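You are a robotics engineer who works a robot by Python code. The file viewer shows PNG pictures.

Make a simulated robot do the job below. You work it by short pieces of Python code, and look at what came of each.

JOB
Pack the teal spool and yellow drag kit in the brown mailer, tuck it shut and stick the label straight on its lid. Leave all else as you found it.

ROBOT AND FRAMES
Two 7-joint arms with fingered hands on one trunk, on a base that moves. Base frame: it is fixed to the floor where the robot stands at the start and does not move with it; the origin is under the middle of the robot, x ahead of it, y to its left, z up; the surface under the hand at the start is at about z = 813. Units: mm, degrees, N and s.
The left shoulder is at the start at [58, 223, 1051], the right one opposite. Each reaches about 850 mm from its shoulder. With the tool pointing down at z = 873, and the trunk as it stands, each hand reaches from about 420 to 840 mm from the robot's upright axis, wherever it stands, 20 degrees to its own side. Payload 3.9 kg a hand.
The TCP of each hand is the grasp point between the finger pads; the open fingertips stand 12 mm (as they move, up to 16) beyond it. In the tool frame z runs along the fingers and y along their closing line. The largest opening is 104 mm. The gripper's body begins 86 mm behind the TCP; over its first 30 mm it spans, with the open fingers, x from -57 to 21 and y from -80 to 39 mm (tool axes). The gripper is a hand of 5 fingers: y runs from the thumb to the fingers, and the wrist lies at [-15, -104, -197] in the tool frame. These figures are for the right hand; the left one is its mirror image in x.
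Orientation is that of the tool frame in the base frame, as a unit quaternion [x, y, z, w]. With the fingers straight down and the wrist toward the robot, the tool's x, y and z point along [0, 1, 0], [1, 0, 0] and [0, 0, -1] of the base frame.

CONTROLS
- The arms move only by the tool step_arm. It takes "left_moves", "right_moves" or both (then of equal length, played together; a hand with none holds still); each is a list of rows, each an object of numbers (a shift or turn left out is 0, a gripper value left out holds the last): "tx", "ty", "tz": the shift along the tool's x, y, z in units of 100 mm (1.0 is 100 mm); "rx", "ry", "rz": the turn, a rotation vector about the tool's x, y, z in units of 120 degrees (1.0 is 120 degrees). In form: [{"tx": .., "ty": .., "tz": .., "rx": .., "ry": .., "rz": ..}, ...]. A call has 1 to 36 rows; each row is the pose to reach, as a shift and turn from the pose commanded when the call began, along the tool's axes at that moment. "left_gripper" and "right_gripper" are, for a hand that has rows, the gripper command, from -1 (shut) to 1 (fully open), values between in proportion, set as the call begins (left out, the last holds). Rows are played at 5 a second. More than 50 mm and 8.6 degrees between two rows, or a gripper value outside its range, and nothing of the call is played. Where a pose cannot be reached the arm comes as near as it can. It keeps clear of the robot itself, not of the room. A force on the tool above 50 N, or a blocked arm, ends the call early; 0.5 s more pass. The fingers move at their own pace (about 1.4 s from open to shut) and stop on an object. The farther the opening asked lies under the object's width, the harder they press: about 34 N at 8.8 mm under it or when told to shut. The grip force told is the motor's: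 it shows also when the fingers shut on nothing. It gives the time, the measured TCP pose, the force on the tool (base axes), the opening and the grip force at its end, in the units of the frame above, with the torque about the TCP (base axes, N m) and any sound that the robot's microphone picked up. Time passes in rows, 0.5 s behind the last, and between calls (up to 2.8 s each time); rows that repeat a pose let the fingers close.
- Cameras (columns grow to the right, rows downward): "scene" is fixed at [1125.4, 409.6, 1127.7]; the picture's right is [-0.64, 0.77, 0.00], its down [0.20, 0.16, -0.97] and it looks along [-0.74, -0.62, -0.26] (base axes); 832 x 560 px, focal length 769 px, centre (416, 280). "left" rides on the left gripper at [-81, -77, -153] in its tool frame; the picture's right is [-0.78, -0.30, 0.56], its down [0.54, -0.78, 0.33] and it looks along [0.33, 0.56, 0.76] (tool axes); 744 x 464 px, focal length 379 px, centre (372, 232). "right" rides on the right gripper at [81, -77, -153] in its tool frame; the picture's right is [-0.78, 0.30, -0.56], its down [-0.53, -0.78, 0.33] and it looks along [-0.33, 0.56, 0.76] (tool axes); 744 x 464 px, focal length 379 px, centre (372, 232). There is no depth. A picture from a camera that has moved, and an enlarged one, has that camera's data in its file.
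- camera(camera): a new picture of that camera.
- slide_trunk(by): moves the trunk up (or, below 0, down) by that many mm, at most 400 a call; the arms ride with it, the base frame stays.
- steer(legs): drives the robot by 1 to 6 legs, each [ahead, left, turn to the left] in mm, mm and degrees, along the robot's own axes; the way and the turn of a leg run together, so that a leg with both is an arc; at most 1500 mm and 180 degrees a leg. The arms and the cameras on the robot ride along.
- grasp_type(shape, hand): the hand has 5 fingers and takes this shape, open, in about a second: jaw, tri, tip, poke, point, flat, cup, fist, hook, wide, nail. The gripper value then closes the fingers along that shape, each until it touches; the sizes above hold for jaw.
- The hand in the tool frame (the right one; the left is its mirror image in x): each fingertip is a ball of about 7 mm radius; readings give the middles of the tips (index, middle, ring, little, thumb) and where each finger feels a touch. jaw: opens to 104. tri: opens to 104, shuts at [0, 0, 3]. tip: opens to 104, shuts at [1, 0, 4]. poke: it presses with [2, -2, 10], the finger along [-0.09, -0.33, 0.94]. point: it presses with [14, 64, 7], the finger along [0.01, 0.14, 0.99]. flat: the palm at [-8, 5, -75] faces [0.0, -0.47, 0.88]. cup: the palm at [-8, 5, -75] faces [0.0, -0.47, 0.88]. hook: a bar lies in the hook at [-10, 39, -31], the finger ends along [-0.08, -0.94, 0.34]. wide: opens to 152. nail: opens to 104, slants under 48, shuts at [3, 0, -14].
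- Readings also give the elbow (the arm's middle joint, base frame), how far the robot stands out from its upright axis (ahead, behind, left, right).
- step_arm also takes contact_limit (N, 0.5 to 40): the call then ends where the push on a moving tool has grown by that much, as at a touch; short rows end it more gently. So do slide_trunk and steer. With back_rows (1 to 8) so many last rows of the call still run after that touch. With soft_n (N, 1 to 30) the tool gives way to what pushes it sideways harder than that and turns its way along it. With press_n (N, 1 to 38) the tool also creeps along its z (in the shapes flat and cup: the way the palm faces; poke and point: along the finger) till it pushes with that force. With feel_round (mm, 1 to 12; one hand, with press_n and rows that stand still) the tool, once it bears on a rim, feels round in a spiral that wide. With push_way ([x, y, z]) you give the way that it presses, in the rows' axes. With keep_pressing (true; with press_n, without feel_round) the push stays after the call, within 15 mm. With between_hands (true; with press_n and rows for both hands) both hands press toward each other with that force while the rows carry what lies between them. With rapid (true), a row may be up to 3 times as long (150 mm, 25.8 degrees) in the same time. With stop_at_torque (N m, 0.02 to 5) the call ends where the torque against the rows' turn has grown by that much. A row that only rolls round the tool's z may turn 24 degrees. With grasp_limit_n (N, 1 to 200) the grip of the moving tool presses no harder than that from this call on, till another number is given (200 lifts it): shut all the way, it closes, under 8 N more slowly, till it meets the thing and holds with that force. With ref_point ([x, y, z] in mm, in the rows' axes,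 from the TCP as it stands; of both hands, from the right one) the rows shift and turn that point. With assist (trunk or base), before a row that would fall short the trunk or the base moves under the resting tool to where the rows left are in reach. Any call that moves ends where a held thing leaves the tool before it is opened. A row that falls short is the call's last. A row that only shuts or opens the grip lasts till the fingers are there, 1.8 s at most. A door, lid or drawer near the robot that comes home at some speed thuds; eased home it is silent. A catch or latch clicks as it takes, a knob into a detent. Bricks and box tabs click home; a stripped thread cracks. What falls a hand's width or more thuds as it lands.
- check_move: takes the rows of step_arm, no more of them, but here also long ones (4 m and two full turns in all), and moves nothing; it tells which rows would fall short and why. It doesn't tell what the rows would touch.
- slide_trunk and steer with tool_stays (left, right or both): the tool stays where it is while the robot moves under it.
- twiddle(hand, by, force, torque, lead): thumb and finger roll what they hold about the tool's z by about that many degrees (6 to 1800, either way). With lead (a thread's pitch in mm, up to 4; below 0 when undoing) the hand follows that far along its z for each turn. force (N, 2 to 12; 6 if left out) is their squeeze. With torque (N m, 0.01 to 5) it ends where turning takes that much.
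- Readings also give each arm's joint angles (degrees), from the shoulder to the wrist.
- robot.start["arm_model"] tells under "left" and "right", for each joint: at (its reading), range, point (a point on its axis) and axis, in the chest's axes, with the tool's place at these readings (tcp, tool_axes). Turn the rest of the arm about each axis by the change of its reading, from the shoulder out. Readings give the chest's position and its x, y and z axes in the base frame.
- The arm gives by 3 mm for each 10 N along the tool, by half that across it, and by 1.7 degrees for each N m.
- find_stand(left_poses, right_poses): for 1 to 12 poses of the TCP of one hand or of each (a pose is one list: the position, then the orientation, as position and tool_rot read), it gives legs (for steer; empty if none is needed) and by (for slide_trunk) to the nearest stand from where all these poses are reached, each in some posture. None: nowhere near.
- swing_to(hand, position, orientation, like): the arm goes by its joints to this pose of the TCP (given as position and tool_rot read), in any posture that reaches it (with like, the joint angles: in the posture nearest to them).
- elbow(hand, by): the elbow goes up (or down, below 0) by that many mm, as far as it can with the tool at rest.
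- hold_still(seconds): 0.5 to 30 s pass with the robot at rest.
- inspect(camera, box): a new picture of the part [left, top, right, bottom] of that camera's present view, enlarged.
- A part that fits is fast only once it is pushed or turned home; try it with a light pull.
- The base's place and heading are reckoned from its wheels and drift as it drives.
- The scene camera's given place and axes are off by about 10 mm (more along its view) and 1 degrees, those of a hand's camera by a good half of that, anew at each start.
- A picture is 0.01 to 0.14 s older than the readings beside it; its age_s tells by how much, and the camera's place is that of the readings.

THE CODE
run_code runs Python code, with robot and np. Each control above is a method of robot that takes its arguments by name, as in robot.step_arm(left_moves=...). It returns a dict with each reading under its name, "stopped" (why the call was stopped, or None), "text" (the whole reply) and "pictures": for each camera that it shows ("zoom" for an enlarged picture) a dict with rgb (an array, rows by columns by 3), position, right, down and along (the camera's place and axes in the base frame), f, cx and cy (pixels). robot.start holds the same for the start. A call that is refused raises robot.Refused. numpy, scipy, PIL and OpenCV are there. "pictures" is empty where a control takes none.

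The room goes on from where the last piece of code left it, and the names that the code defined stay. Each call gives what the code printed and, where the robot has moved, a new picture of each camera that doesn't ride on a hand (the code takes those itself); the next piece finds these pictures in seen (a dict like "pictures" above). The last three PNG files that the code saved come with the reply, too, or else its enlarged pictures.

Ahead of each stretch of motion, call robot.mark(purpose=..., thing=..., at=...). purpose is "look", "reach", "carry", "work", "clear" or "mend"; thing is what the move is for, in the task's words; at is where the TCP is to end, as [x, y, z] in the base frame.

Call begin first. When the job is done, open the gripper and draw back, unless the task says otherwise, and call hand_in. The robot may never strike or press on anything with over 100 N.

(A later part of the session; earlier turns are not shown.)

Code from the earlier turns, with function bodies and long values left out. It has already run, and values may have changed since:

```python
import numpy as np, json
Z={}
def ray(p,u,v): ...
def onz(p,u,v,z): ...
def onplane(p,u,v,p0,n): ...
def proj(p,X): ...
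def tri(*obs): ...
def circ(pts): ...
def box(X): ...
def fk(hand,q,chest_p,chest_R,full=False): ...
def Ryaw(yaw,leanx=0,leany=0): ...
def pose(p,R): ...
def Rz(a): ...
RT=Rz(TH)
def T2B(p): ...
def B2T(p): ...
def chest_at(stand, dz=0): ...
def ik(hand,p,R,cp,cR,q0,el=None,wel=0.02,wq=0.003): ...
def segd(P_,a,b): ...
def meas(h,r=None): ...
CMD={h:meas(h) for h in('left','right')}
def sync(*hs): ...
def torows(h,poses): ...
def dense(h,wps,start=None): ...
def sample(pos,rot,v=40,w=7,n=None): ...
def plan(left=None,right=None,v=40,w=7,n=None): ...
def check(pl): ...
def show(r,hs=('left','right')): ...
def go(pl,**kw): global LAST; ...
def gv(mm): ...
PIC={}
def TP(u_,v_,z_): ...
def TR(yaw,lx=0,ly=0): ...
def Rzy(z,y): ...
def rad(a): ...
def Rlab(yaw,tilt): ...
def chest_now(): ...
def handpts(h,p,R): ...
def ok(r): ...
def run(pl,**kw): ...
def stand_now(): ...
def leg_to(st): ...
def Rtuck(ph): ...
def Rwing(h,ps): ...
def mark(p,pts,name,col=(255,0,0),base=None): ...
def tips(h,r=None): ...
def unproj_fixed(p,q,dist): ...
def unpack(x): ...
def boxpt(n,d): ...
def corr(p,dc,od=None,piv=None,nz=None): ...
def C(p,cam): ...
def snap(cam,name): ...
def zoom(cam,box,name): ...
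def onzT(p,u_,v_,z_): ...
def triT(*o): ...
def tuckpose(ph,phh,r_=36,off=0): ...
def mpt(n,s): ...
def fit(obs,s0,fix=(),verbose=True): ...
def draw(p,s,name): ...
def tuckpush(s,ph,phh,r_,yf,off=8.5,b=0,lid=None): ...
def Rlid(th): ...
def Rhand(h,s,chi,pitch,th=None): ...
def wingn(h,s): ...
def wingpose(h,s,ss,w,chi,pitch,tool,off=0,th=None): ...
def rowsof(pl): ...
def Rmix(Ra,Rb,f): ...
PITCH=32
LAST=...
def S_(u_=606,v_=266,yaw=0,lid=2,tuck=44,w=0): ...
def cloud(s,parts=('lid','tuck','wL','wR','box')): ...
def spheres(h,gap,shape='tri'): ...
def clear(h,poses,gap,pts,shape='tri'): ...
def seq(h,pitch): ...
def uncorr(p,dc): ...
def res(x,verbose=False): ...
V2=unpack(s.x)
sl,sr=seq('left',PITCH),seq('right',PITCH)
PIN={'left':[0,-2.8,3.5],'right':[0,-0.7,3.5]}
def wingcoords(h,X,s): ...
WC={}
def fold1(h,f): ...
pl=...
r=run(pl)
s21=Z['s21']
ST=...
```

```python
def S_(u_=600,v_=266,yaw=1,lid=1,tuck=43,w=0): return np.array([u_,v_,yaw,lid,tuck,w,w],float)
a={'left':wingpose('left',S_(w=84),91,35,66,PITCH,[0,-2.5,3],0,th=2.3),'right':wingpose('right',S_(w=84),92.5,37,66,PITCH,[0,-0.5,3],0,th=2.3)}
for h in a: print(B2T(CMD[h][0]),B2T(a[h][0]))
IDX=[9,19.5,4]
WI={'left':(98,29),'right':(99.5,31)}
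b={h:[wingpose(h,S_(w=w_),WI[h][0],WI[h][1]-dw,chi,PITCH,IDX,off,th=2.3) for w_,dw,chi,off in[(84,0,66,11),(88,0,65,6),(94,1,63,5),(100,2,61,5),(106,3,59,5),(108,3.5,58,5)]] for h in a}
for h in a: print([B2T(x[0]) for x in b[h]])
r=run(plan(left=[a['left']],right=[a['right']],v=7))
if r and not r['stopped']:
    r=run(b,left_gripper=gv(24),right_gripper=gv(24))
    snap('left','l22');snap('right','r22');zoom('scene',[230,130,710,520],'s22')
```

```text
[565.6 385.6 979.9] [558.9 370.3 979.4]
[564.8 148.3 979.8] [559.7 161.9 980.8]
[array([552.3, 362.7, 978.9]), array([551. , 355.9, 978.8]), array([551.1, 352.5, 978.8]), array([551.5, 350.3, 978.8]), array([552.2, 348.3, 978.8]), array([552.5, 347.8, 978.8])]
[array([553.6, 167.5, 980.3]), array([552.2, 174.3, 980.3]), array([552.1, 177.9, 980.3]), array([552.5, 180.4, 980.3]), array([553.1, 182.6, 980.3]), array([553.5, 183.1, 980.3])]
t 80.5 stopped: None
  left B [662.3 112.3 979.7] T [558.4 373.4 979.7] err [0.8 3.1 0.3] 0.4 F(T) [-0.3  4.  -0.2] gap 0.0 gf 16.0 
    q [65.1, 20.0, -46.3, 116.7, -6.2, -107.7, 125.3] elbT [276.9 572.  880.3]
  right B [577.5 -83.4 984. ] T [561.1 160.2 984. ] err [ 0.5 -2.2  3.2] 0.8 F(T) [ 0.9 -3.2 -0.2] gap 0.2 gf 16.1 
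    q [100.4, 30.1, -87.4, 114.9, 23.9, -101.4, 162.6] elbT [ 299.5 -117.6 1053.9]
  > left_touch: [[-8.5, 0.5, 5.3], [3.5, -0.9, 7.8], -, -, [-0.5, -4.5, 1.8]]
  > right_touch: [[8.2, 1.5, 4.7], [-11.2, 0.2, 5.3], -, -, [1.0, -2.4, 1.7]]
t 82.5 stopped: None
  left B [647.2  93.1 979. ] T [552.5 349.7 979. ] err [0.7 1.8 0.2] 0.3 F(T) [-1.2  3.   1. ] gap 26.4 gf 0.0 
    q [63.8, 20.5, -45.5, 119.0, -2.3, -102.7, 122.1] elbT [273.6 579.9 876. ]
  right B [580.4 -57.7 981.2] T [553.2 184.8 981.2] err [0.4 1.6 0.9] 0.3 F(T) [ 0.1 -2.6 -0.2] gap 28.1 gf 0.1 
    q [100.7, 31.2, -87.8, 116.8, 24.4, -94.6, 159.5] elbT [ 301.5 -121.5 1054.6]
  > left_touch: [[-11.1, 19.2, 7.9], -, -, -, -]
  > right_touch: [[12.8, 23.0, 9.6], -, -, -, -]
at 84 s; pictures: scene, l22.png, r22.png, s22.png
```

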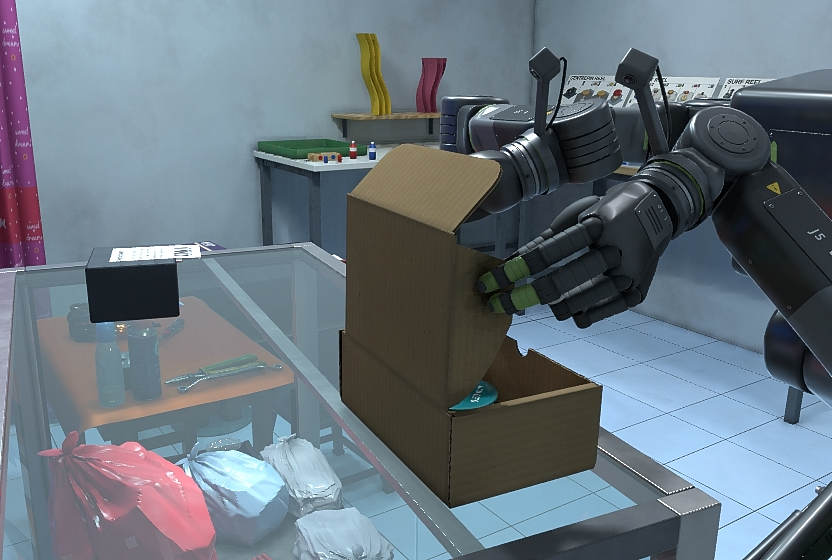

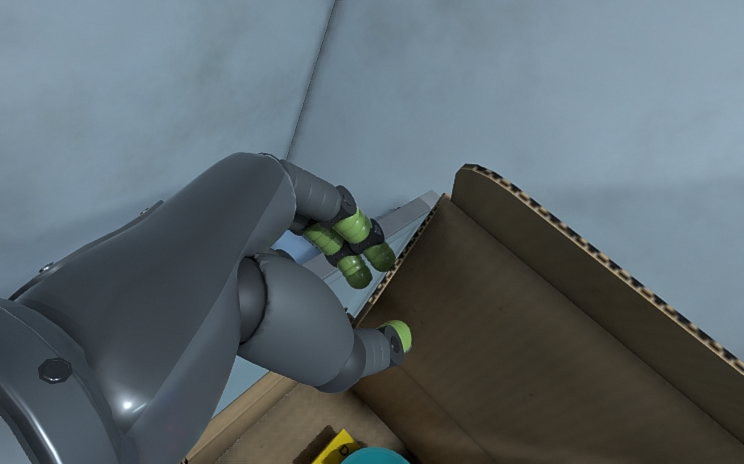

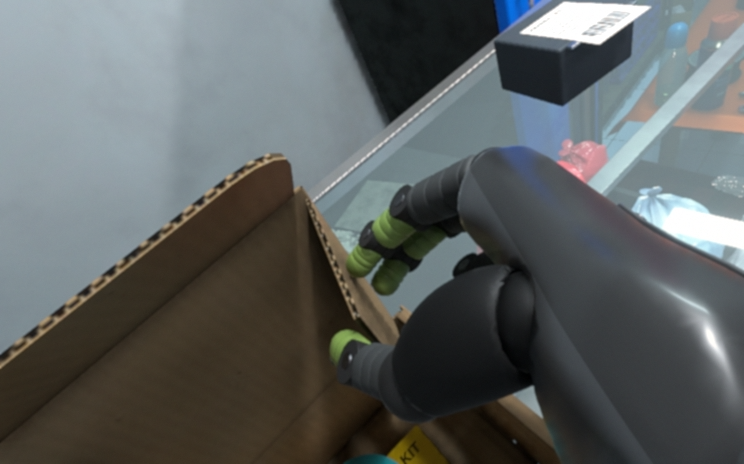

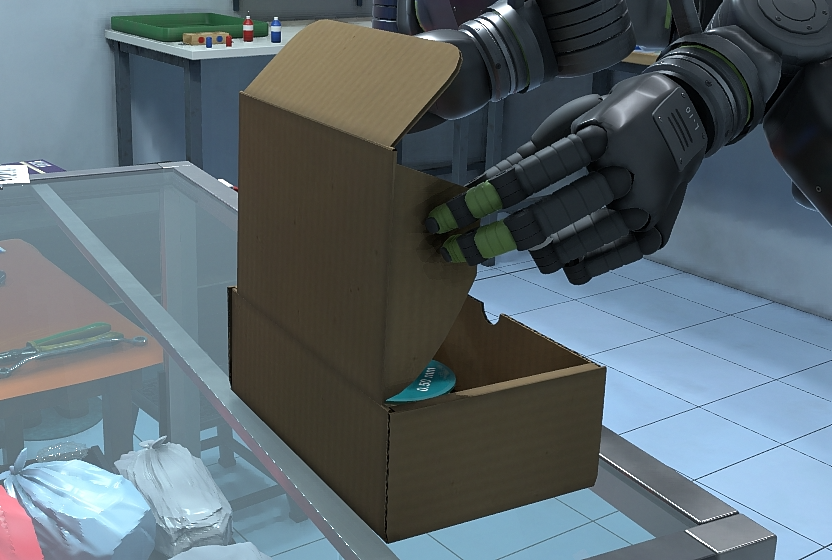

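```python
s22=Z['s22']
a=zoom('left',[300,150,520,400],'l22z');b=zoom('right',[250,150,470,400],'r22z')
ST=fit([(s22,dict(BLb=(387,541),FLb=(595,485),FLt=(606,367),BLt=(389,408),BRb=(232,389),BRt=(229,289),lidL=(395,149),lidR=(240,92),wm=(476,275),tkL2=(459,52))),(PIC['l22'],dict(lidL=(443,194),wt=(366,307))),(PIC['r22'],dict(lidR=(302,187),wtR=(357,319),BRt=(402,307)))],[600,266,1,1,44,105,105])
draw(s22,ST,'d1');draw(a,ST,'d2');draw(b,ST,'d3')
for h in('left','right'):
    print(h,LAST[h+'_fingertips'],[np.array(wingcoords(h,B2T(x),ST)) for x in np.array(tips(h))[[0,1,4]]],B2T(tips(h)[0]))
```

```text
state [603.1 265.2   1.9   1.4  40.3 101.8 115.1] rms 1.3 max 3.2
left [[-9.1, 21.8, 3.9], [8.9, 18.5, 3.8], [24.9, -6.9, -56.3], [36.0, -8.1, -62.4], [-0.7, -21.2, 3.1]] [array([98.6, 24.5,  7.2]), array([83.2, 33.4, 11.6]), array([ 91.3,  58.2, -19.8])] [570.4 364.3 985.5]
right [[9.4, 23.6, 3.9], [-8.5, 18.8, 3.7], [-24.5, -7.0, -56.0], [-36.8, -8.6, -61.7], [-1.2, -21.0, 2.6]] [array([101.1,  28.3,   9.6]), array([85.9, 37.4, 14.9]), array([92.3, 68.9, -9.8])] [572.7 169.4 987.9]
at 84 s; pictures: d1.png, d2.png, d3.png
```

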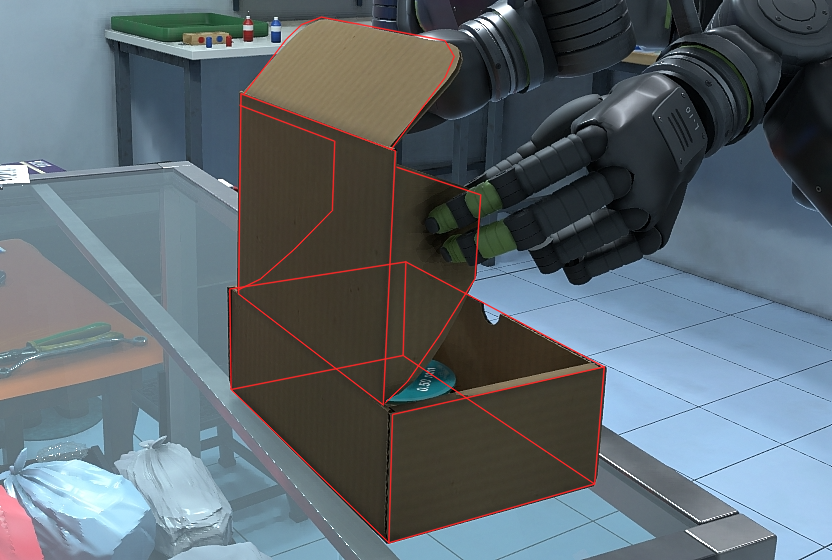

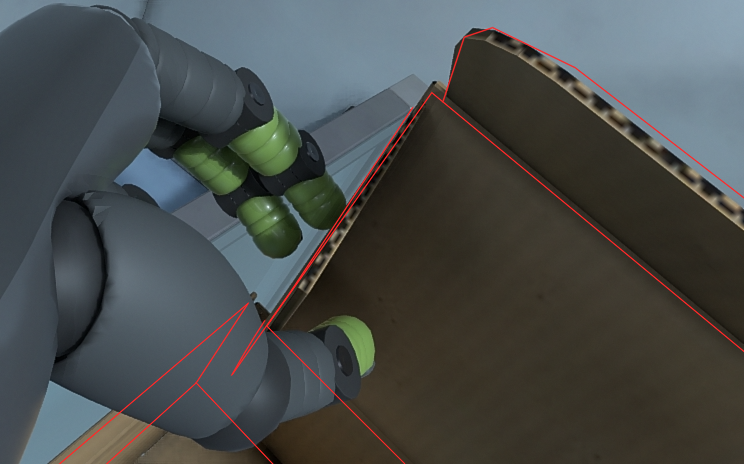

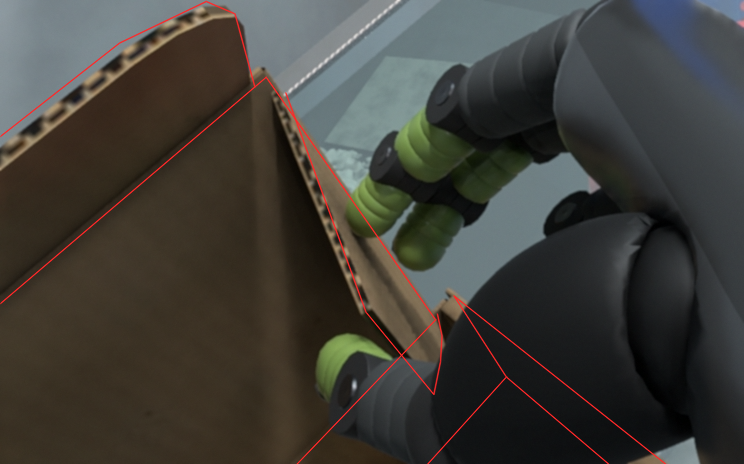

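```python
IB={h:np.array(LAST[h+'_fingertips'][0]) for h in('left','right')}
def lidrot(X,s,dth):
    H=mpt(('lid',0,0),s);Ry=Rz(rad(s[2]));return H+Ry@Rlid(dth)@Ry.T@(X-H)
def lower(h,th,chi,pitch,out=0):
    p,R=CMD[h];X=lidrot(B2T(p+R@IB[h]),ST,th-ST[3])+Rz(rad(ST[2]))@[0,out*(1 if h=='left' else -1),0]
    Rn=Rhand(h,S_(),chi,pitch,2.3);return T2B(X-Rn@IB[h]),RT@Rn
for th,chi,pitch in[(50,58,32),(55,58,32),(55,50,32),(55,45,26),(55,50,22),(52,42,32),(52,36,28)]:
    s_=ST.copy();s_[3]=th;s_[4]=42;o=[]
    for h in IB:
        ps=[lower(h,th,chi,pitch)];o.append((clear(h,ps,26,cloud(s_,('tuck','lid'))),clear(h,ps,26,cloud(s_,('box',)))))
    pl={h:[lower(h,ST[3]+(th-ST[3])*f,58+(chi-58)*f,32+(pitch-32)*f) for f in np.linspace(.1,1,10)] for h in IB}
    print(th,chi,pitch,o,robot.check_move(**rowsof(pl))['text'].split('\nleft fingertips')[0][:200])
```

```text
50 58 32 [([8], [18]), ([9], [17])] every row is in reach
55 58 32 [([1], [13]), ([2], [11])] every row is in reach
55 50 32 [([8], [14]), ([9], [11])] every row is in reach
55 45 26 [([16], [13]), ([17], [10])] every row is in reach
55 50 22 [([17], [10]), ([18], [9])] every row is in reach
52 42 32 [([16], [18]), ([17], [16])] every row is in reach
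52 36 28 [([18], [18]), ([21], [15])] every row is in reach
at 84 s; pictures: scene
```

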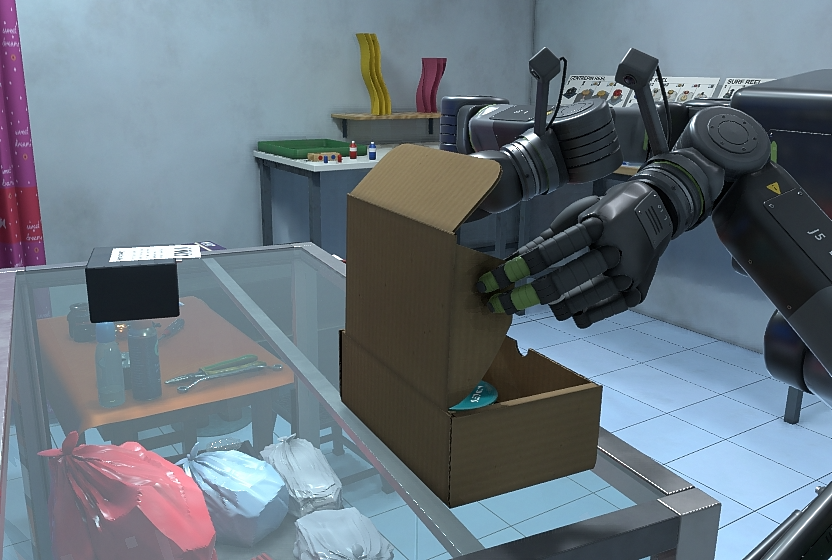

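```python
th,chi,pitch=55,48,28
wp={h:[lower(h,ST[3]+(th-ST[3])*f,58+(chi-58)*f,32+(pitch-32)*f) for f in np.linspace(.1,1,10)] for h in IB}
pl=plan(**wp,v=9,w=5)
robot.mark(purpose='work',thing='lid of the mailer',at=pl['left'][-1][0].tolist())
r=run(pl)
snap('left','l23');snap('right','r23');zoom('scene',[300,200,720,520],'s23')
```

```text
t 87.0 stopped: None
  left B [584.1 120.9 916.1] T [483.5 349.3 916.1] err [0.4 0.5 0. ] 0.3 F(T) [ 0.4  0.2 -0.4] gap 23.9 gf 0.0 
    q [48.3, 32.5, -48.2, 134.1, -5.2, -90.1, 127.6] elbT [198.9 641.  832.4]
  right B [513.9 -35.6 914.7] T [483.5 177.8 914.7] err [-0.7  0.6  1.1] 0.2 F(T) [ 0.3  0.3 -0.7] gap 25.2 gf 0.1 
    q [78.2, 40.9, -81.0, 132.6, 4.5, -89.4, 154.7] elbT [ 252.8 -168.2  959.5]
at 87 s; pictures: scene, l23.png, r23.png, s23.png
```

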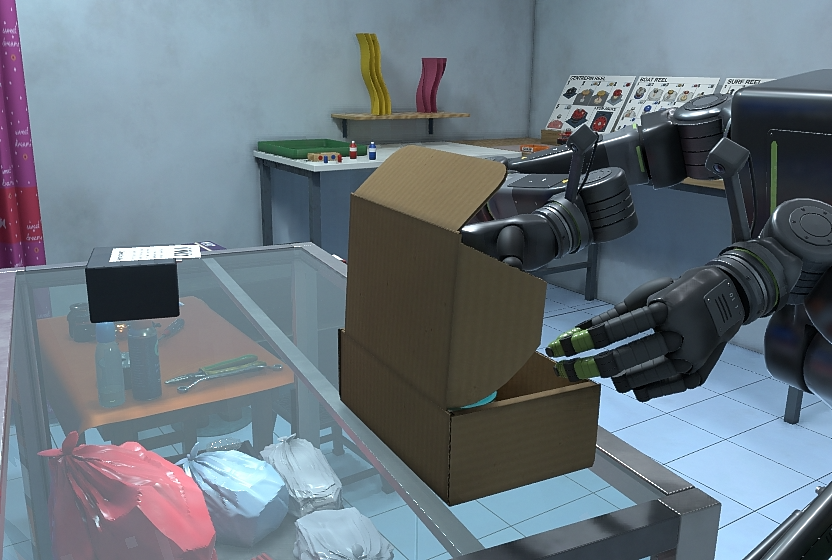

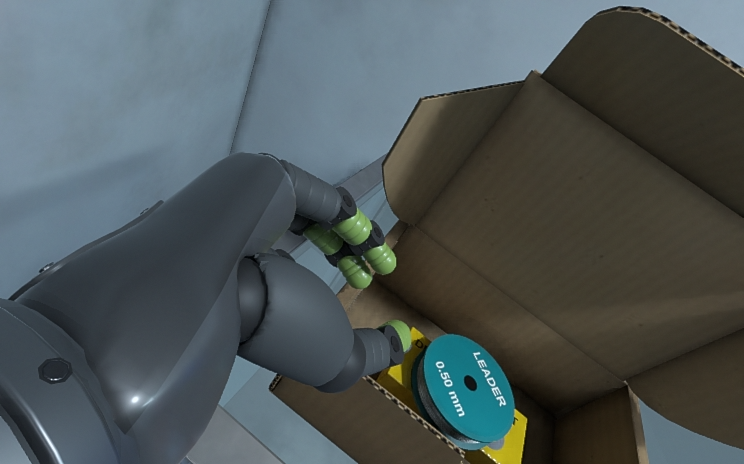

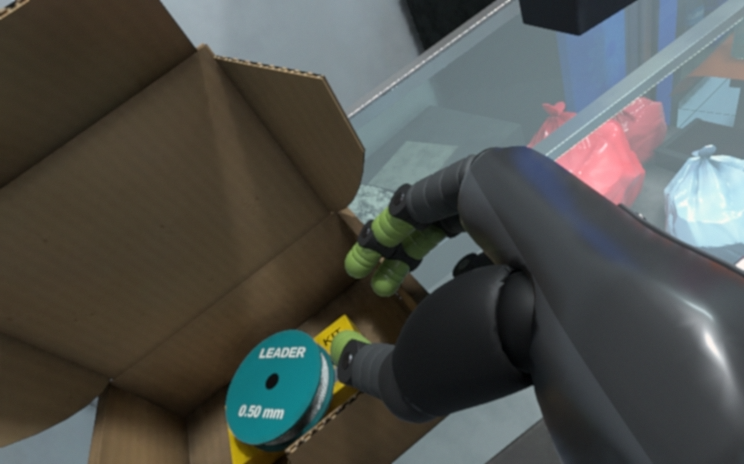

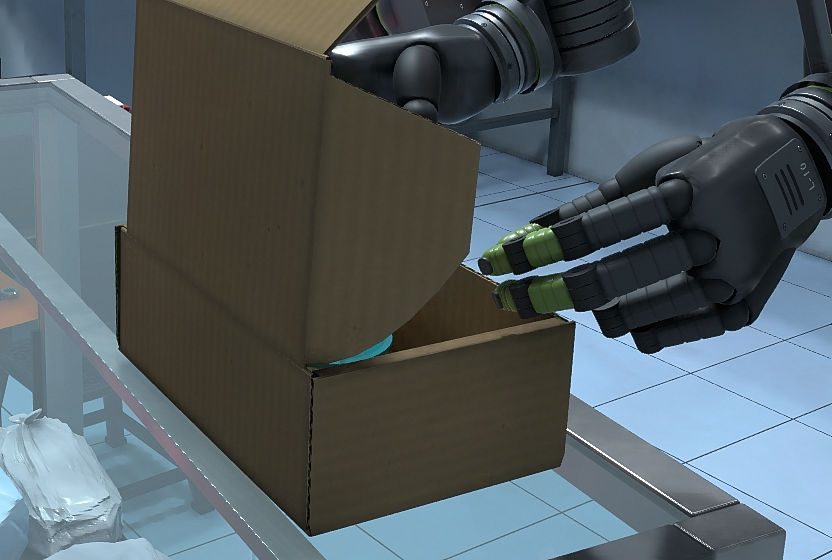

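```python
s23=Z['s23'];SC=C(seen['scene'],'scene')
ST=fit([(s23,dict(BLb=(310,535),FLb=(561,467),FLt=(574,322),BLt=(313,376),BRb=(120,348),BRt=(116,226),lidL=(331,59),wm=(469,254),wt=(479,144))),(SC,dict(lidR=(351,193),tkL2=(506,167))),(PIC['l23'],dict(lidL=(534,71),wt=(421,98),wm=(384,162),BLt=(399,221),FLt=(270,388),tkL=(635,10))),(PIC['r23'],dict(lidR=(205,45),wtR=(323,77),wmR=(364,149),BRt=(346,208)))],[603,265,2,4,42,50,55])
draw(s23,ST,'d1');draw(PIC['l23'],ST,'d2');draw(PIC['r23'],ST,'d3')
```

```text
state [601.3 263.1   2.    2.5  40.7  52.6  58.1] rms 5.6 max 25.0
at 87 s; pictures: d1.png, d2.png, d3.png
```

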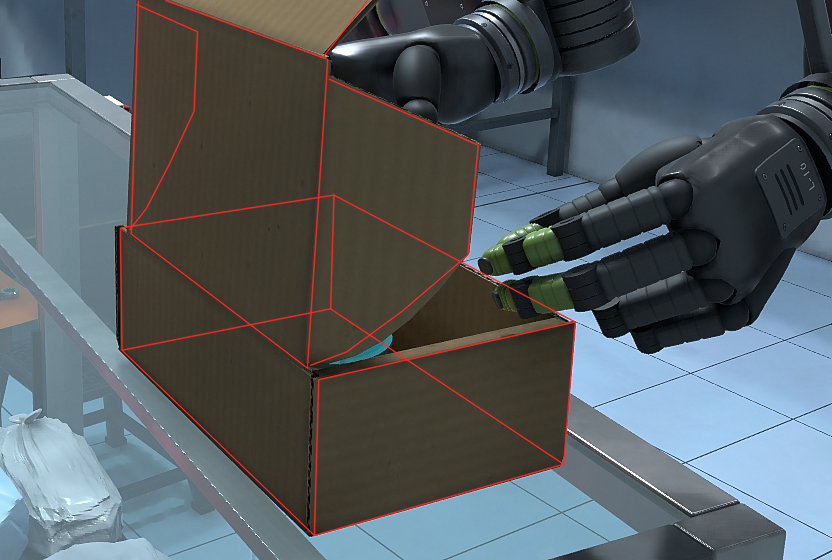

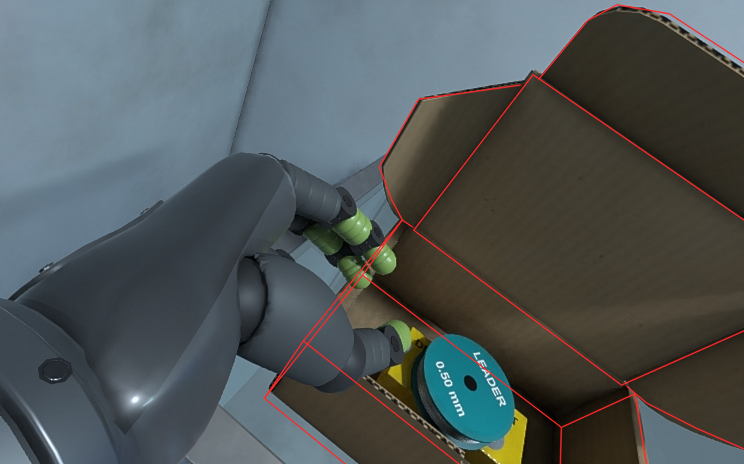

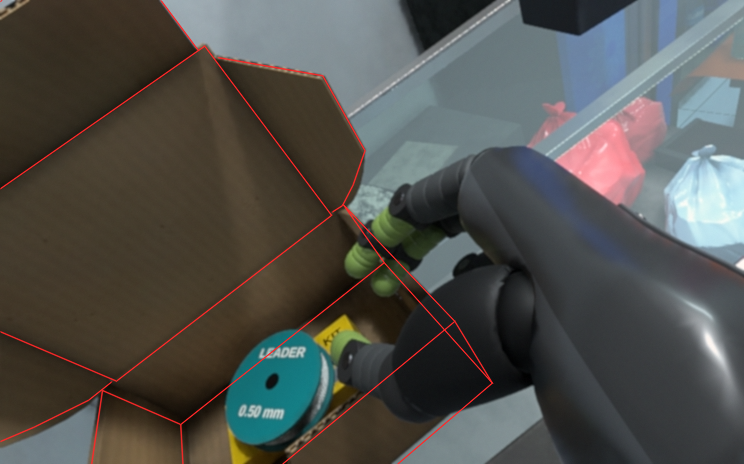

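```python
ST[:3]=[602.5,264,2.0]
GAP=48;THB=[0,-(GAP/2+7.3),2.8];CH,PP=-27,48
def cornerpose(h,s,off=8,ss=95,w=42,dth=0):
    return wingpose(h,s,ss,w,CH,PP,THB,off)
def Sw(w,lid=None):
    s=ST.copy();s[5:]=w
    if lid is not None: s[3]=lid
    return s
def lidcoords(X,s):
    O=mpt(('lid',0,0),s);e=mpt(('lid',1,0),s)-O;b=mpt(('lid',0,1),s)-O;m=np.cross(b,e);return np.array([(X-O)@e,(X-O)@b,(X-O)@m])
def idxT(h,ps,g=GAP): return B2T(ps[0]+ps[1]@np.array([9 if h=='right' else -9,g/2+7.3,4]))
HS=('left','right');SG={'left':1,'right':-1}
for h in HS: print(h,[lidcoords(idxT(h,cornerpose(h,Sw(w))),ST) for w in(55,80,101)])
pre={h:cornerpose(h,Sw(55),off=26) for h in HS}
wp={}
for h in HS:
    p,R=CMD[h];sg=SG[h];T0=B2T(p);T1=B2T(pre[h][0])
    wp[h]=[(T2B(T0+[-6,sg*45,22]),Rmix(R,pre[h][1],0.15)),(T2B([515,264+sg*185,985]),Rmix(R,pre[h][1],0.55)),(T2B([T1[0]-18,264+sg*178,1003]),Rmix(R,pre[h][1],0.9)),pre[h]]
    print(T1)
pl=plan(**wp,v=35,w=7.5);cl=cloud(ST)
for h in HS: print(h,clear(h,pl[h],GAP,cl))
later={h:[cornerpose(h,Sw(w)) for w in(55,80,101)]+[cornerpose(h,Sw(101,l)) for l in(15,30,45,56)] for h in HS}
print(len(pl['left']),robot.check_move(**rowsof({h:pl[h]+later[h] for h in HS}))['text'].split('\nleft fingertips')[0])
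for h in HS: print(h,[clear(h,[cornerpose(h,Sw(101,l))],GAP,cloud(Sw(101,l),('box','tuck')))[0] for l in(2,30,45,56,60)])
cp,cR=chest_now()
for h in HS:
  q=np.array(LAST[h+'_joint angles'],float)
  for p,R in pl[h][2::3]+later[h][2:]:
    q,e,er,pts=ik(h,p,R,cp,cR,q,wq=0.05);print(h[0],round(e),q.round().astype(int).tolist(),B2T(pts[3]).round())
```

```text
left [array([100.1,  93.5,  22.6]), array([100.1,  78.1,  12.4]), array([100.1,  62.7,   9.6])]
right [array([100.1, -93.5,  22.6]), array([100.1, -78.1,  12.4]), array([100.1, -62.7,   9.6])]
[601.5 394.9 984.9]
[610.6 133.4 984.9]
left [24, 33, 32, 32, 34, 38, 42, 47, 54, 51, 40, 24, 17]
right [19, 36, 34, 33, 35, 38, 40, 42, 47, 51, 47, 30, 22]
13 every row is in reach
left [24, 24, 24, 11, 4]
right [24, 24, 24, 11, 4]
l 0 [50, 53, -37, 135, 24, -69, 117] [158. 734. 901.]
l 0 [56, 60, -29, 118, 65, -54, 76] [151. 756. 940.]
l 0 [70, 46, -29, 90, 87, -69, 35] [225. 707. 946.]
l 0 [83, 30, -35, 63, 90, -81, 12] [294. 633. 980.]
l 0 [81, 28, -37, 72, 87, -77, 20] [297. 620. 966.]
l 0 [73, 33, -35, 87, 82, -69, 19] [271. 646. 935.]
l 0 [63, 38, -32, 102, 75, -58, 16] [236. 670. 902.]
l 0 [52, 41, -29, 112, 68, -44, 9] [196. 685. 870.]
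l 0 [44, 42, -28, 116, 65, -33, 0] [166. 692. 851.]
r 0 [85, 62, -78, 133, 22, -58, 138] [ 173. -249. 1008.]
r 0 [92, 68, -75, 116, 70, -35, 84] [ 148. -265. 1034.]
r 0 [88, 54, -61, 88, 106, -53, 30] [ 213. -223. 1017.]
r 0 [95, 31, -61, 54, 112, -72, 3] [ 298. -125. 1034.]
r 0 [93, 31, -63, 65, 109, -66, 12] [ 298. -123. 1025.]
r 0 [88, 39, -61, 82, 103, -54, 12] [ 272. -161. 1005.]
r 0 [81, 46, -60, 97, 94, -40, 11] [ 239. -193.  983.]
r 0 [73, 52, -59, 107, 83, -25, 7] [ 207. -214.  960.]
r 0 [66, 54, -59, 111, 75, -14, 3] [ 187. -222.  941.]
at 87 s; pictures: scene
```

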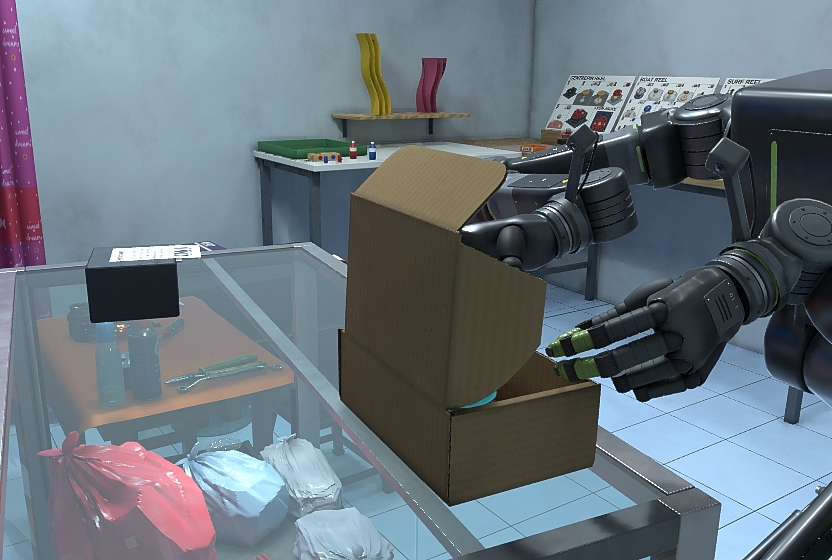

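```python
robot.mark(purpose='mend',thing='side wings of the mailer lid',at=cornerpose('left',Sw(101))[0].tolist())
r=run(pl,left_gripper=gv(GAP),right_gripper=gv(GAP));print(r['left_fingertips'],r['right_fingertips'])
snap('left','l24');snap('right','r24');draw(PIC['l24'],ST,'d1');draw(PIC['r24'],ST,'d2')
```

```text
t 90.1 stopped: None
  left B [711.2 114.3 983.1] T [602.2 395.3 983.1] err [ 0.8  0.  -1.8] 0.2 F(T) [-0.3  0.3  0. ] gap 46.5 gf 0.1 
    q [85.9, 32.3, -44.0, 62.9, 96.8, -76.0, 11.4] elbT [292.1 639.3 993.2]
  right B [ 614.1 -127.7  985.6] T [612.6 134.7 985.6] err [2.4 0.4 0.7] 0.1 F(T) [0.2 0.1 0.3] gap 47.0 gf 0.1 
    q [101.4, 32.2, -76.5, 53.8, 124.1, -65.9, 0.4] elbT [ 298.7 -127.1 1060.9]
[[-9.5, 30.8, 4.2], [8.0, 30.7, 3.8], [24.9, -6.9, -56.3], [36.0, -8.1, -62.4], [0.3, -32.0, 3.5]] [[9.4, 31.2, 4.1], [-8.5, 30.9, 3.6], [-25.1, -7.1, -55.2], [-36.8, -8.6, -61.7], [-0.4, -31.7, 2.6]]
at 90 s; pictures: scene, r24.png, d1.png, d2.png
```

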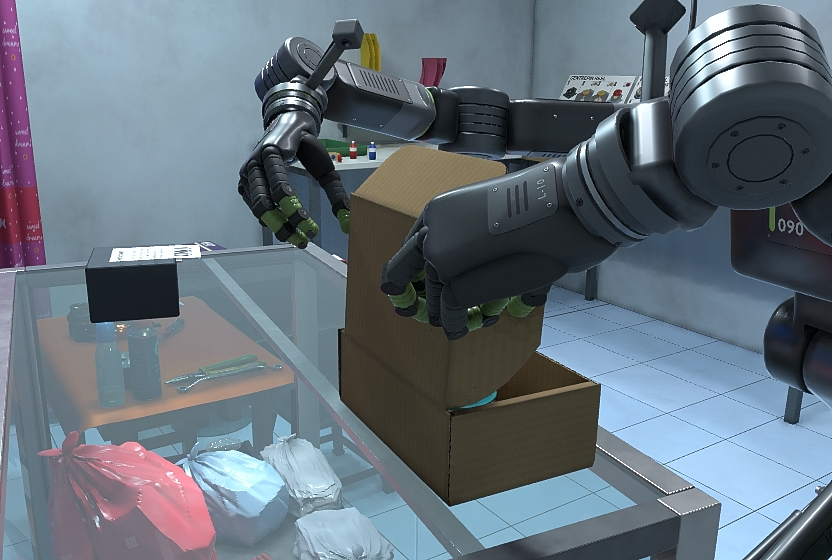

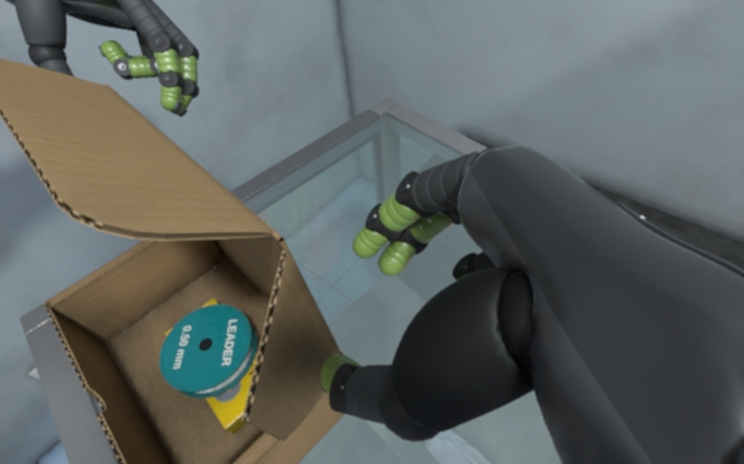

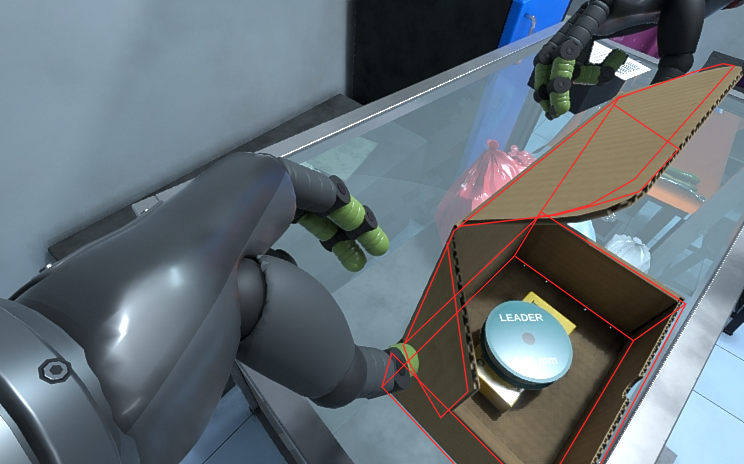

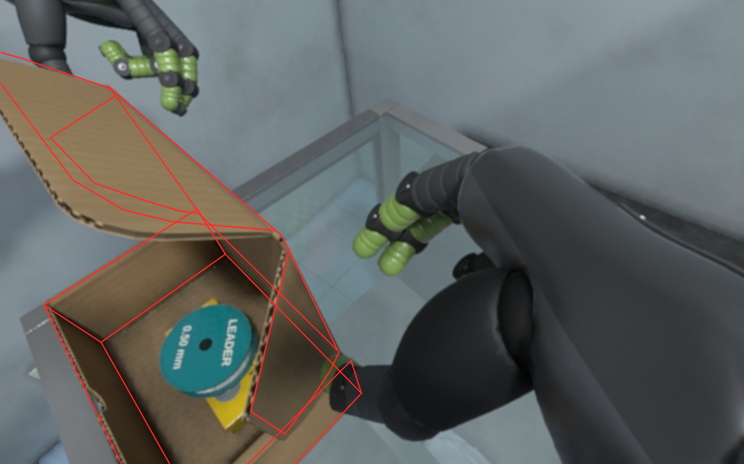

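```python
robot.mark(purpose='work',thing='side wings of the mailer lid',at=cornerpose('left',Sw(104))[0].tolist())
pl=plan(**{h:[cornerpose(h,Sw(w),off=7) for w in(58,72,88,104)] for h in HS},v=11)
r=run(pl)
snap('left','l25');snap('right','r25');s_=Sw(101);s_[4]=46;draw(PIC['l25'],s_,'d1');draw(PIC['r25'],s_,'d2')
```

```text
t 92.0 stopped: None
  left B [671.4  80.7 984. ] T [579.6 348.3 984. ] err [0.6 3.  0.1] 0.2 F(T) [ 0.8  2.1 -0.4] gap 47.9 gf 0.1 
    q [84.2, 31.9, -46.5, 72.5, 94.4, -71.5, 20.2] elbT [288.9 640.6 985.6]
  right B [609.1 -74.7 983.7] T [586.4 181.  983.7] err [ 0.2 -0.4 -0.2] 0.1 F(T) [-0.4 -2.3  0.1] gap 48.0 gf 0.0 
    q [100.8, 33.3, -77.7, 65.9, 120.2, -59.0, 10.0] elbT [ 293.1 -133.1 1059.7]
  > left_touch: [-, -, -, -, [-2.7, -29.2, 6.6]]
  > right_touch: [-, -, -, -, [2.7, -27.9, 6.0]]
at 92 s; pictures: scene, r25.png, d1.png, d2.png
```

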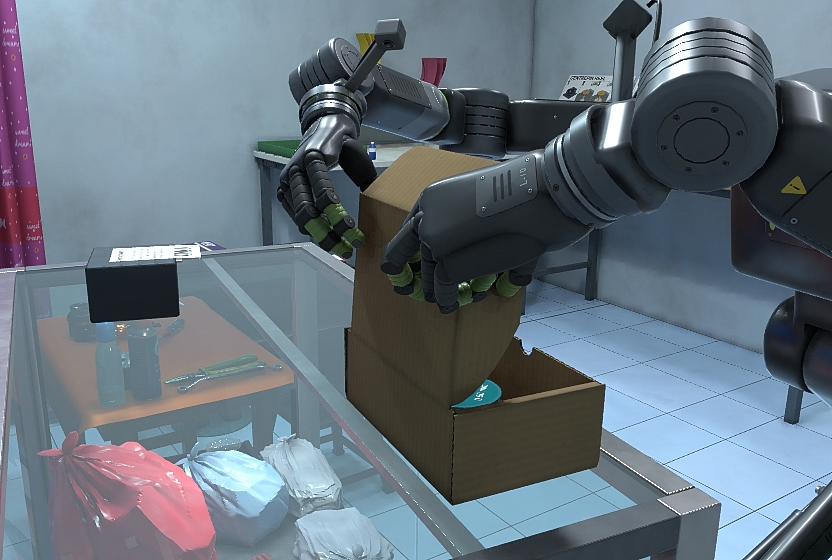

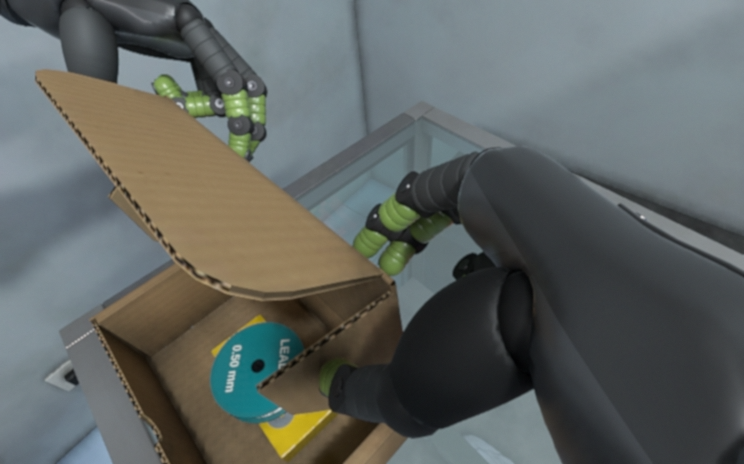

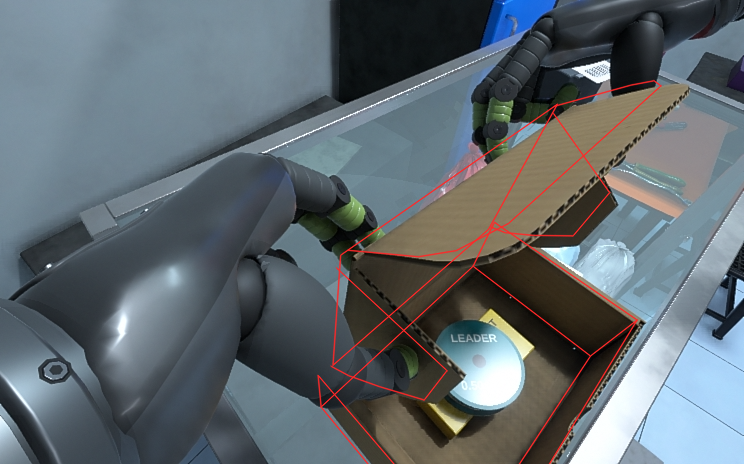

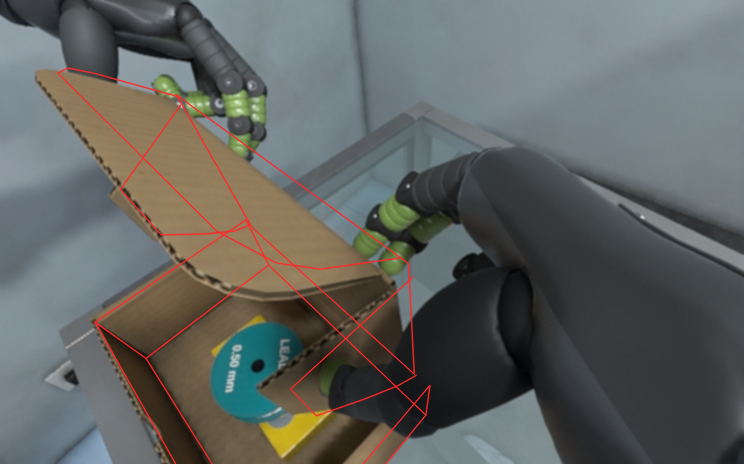

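```python
SC=C(seen['scene'],'scene')
ST=fit([(SC,dict(BLb=(452,504),FLb=(598,467),FLt=(605,385),BLt=(454,412),BRb=(346,396),BRt=(344,329),lidR=(361,193),wm=(521,316))),(PIC['l25'],dict(lidL=(355,257),wt=(463,376),wmR=(618,204),FRt=(643,323))),(PIC['r25'],dict(lidR=(393,281),wtR=(258,387),wmR=(294,414),wt=(110,195),FLt=(91,320)))],Sw(101))
for h in HS:
    T_=[B2T(x) for x in tips(h)];print(h,'index',lidcoords(T_[0],ST),'mid',lidcoords(T_[1],ST),'thumb',np.array(wingcoords(h,T_[4],ST)))
draw(PIC['l25'],ST,'d1');draw(PIC['r25'],ST,'d2')
```

```text
state [597.5 261.7   0.7   3.7  40.7 101.  108.9] rms 9.0 max 36.4
left index [100.1  64.5  14.5] mid [88.5 76.5 19.9] thumb [95.1 38.1  9.5]
right index [ 99.5 -57.2  18.5] mid [ 87.8 -69.3  24.5] thumb [94.1 33.5  8.4]
at 92 s; pictures: d1.png, d2.png
```

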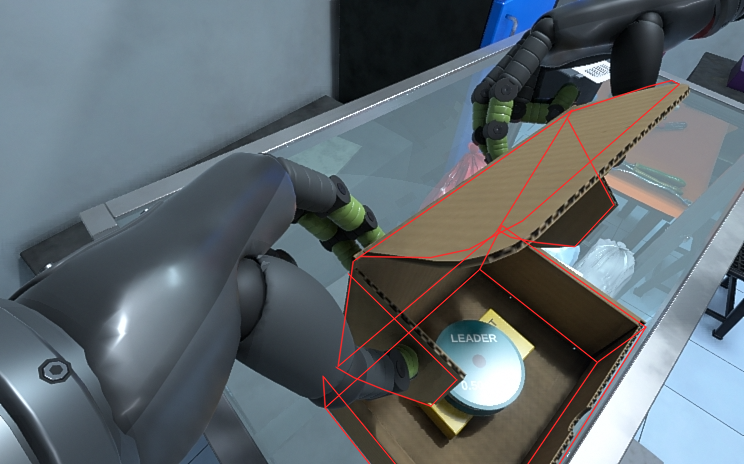

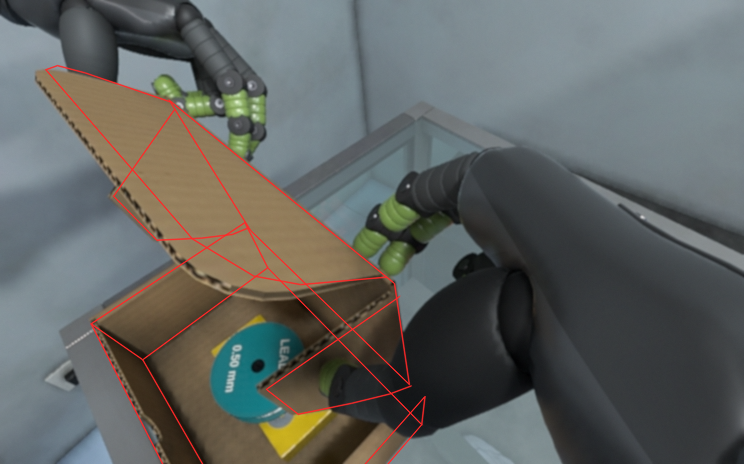

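```python
def about(h,dth,s=None,start=None):
    s=ST if s is None else s;p,R=start or CMD[h];Ry=Rz(rad(s[2]));Q=Ry@Rlid(dth)@Ry.T
    return T2B(lidrot(B2T(p),s,dth)),RT@Q@RT.T@R
pl=plan(**{h:[about(h,d) for d in np.linspace(5.2,52,10)] for h in HS},v=10,w=5)
robot.mark(purpose='work',thing='lid of the mailer',at=pl['left'][-1][0].tolist())
r=run(pl)
snap('left','l26');snap('right','r26');zoom('scene',[300,200,720,520],'s26')
```

```text
t 95.1 stopped: None
  left B [606.2 105.2 936.3] T [510.1 344.  936.3] err [-0.  -0.5  1. ] 0.4 F(T) [0.3 0.8 3. ] gap 48.2 gf 0.0 
    q [52.3, 50.3, -40.7, 115.3, 64.8, -24.4, 9.6] elbT [172.3 720.  897.2]
  right B [543.3 -45.7 938.8] T [514.4 180.6 938.8] err [0.3 0.1 0.6] 0.4 F(T) [-0.6 -1.   0.1] gap 47.8 gf 0.1 
    q [80.4, 55.9, -75.0, 112.3, 56.9, -10.7, 29.0] elbT [ 200.1 -231.6  990. ]
  > left_touch: [[-10.9, 25.7, 4.7], -, -, -, [-3.2, -28.8, 7.0]]
  > right_touch: [[11.9, 24.8, 5.8], -, -, -, [3.4, -28.0, 7.1]]
at 95 s; pictures: scene, l26.png, r26.png, s26.png
```

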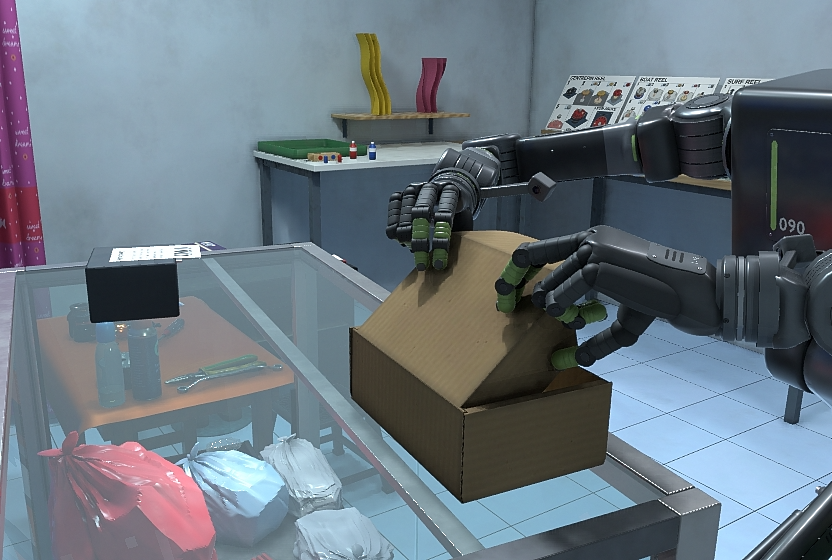

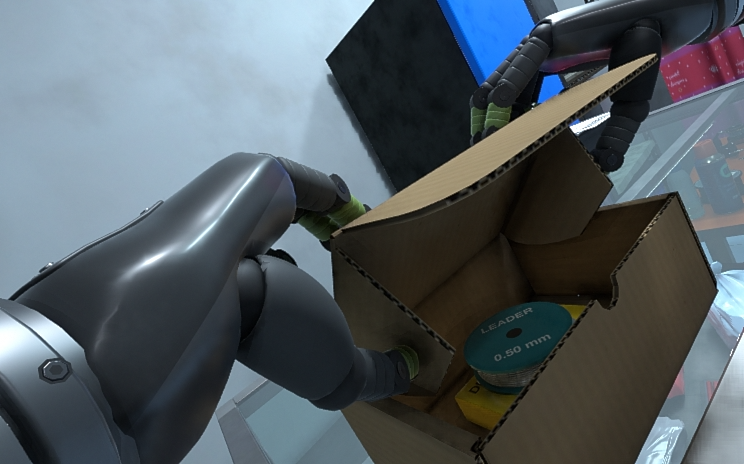

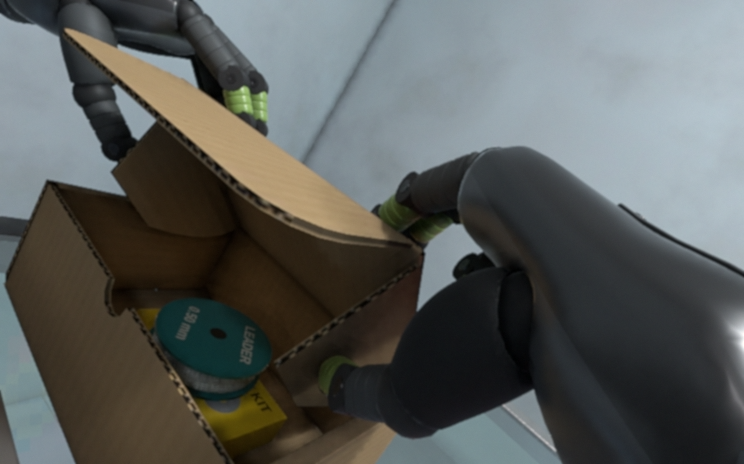

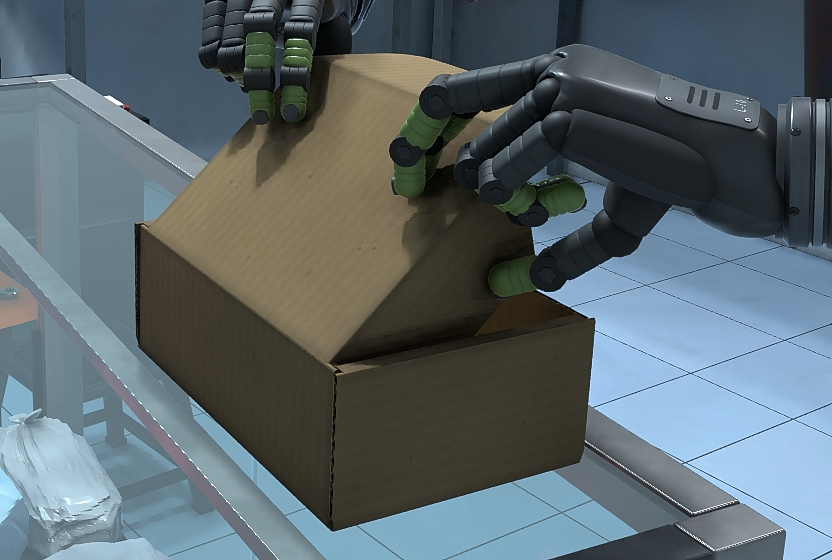

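```python
s26=Z['s26']
ST=fit([(s26,dict(BLb=(332,531),FLb=(582,461),FLt=(595,318),BLt=(335,373),BRb=(139,344),BRt=(135,224))),(PIC['l26'],dict(lidL=(334,235),wt=(453,351),wtR=(612,184),wmR=(581,236),FRt=(678,192),FRb=(716,288),notch=(611,308),tkR=(655,57))),(PIC['r26'],dict(lidR=(422,248),wtR=(277,363),wt=(111,173),wm=(149,227),FLt=(47,180),FLb=(6,283),notch=(113,316),tkL=(66,31)))],[590,262,0,50,44,100,105])
for h in HS:
    T_=[B2T(x) for x in tips(h)];print(h,'index',lidcoords(T_[0],ST),'mid',lidcoords(T_[1],ST),'thumb',np.array(wingcoords(h,T_[4],ST)),T_[4])
draw(PIC['l26'],ST,'d1');draw(PIC['r26'],ST,'d2');draw(s26,ST,'d3')
```

```text
state [591.5 261.9   1.3  48.9  42.7 102.4 106.5] rms 1.7 max 4.7
left index [96.9 62.1  7.9] mid [85.6 73.3 15.2] thumb [85.6 44.2  8.2] [493.8 356.2 909.9]
right index [ 97.1 -56.4  10.5] mid [ 86.3 -68.7  17.6] thumb [86.9 41.3  6.2] [499.4 167.6 913.5]
at 95 s; pictures: d1.png, d2.png, d3.png
```

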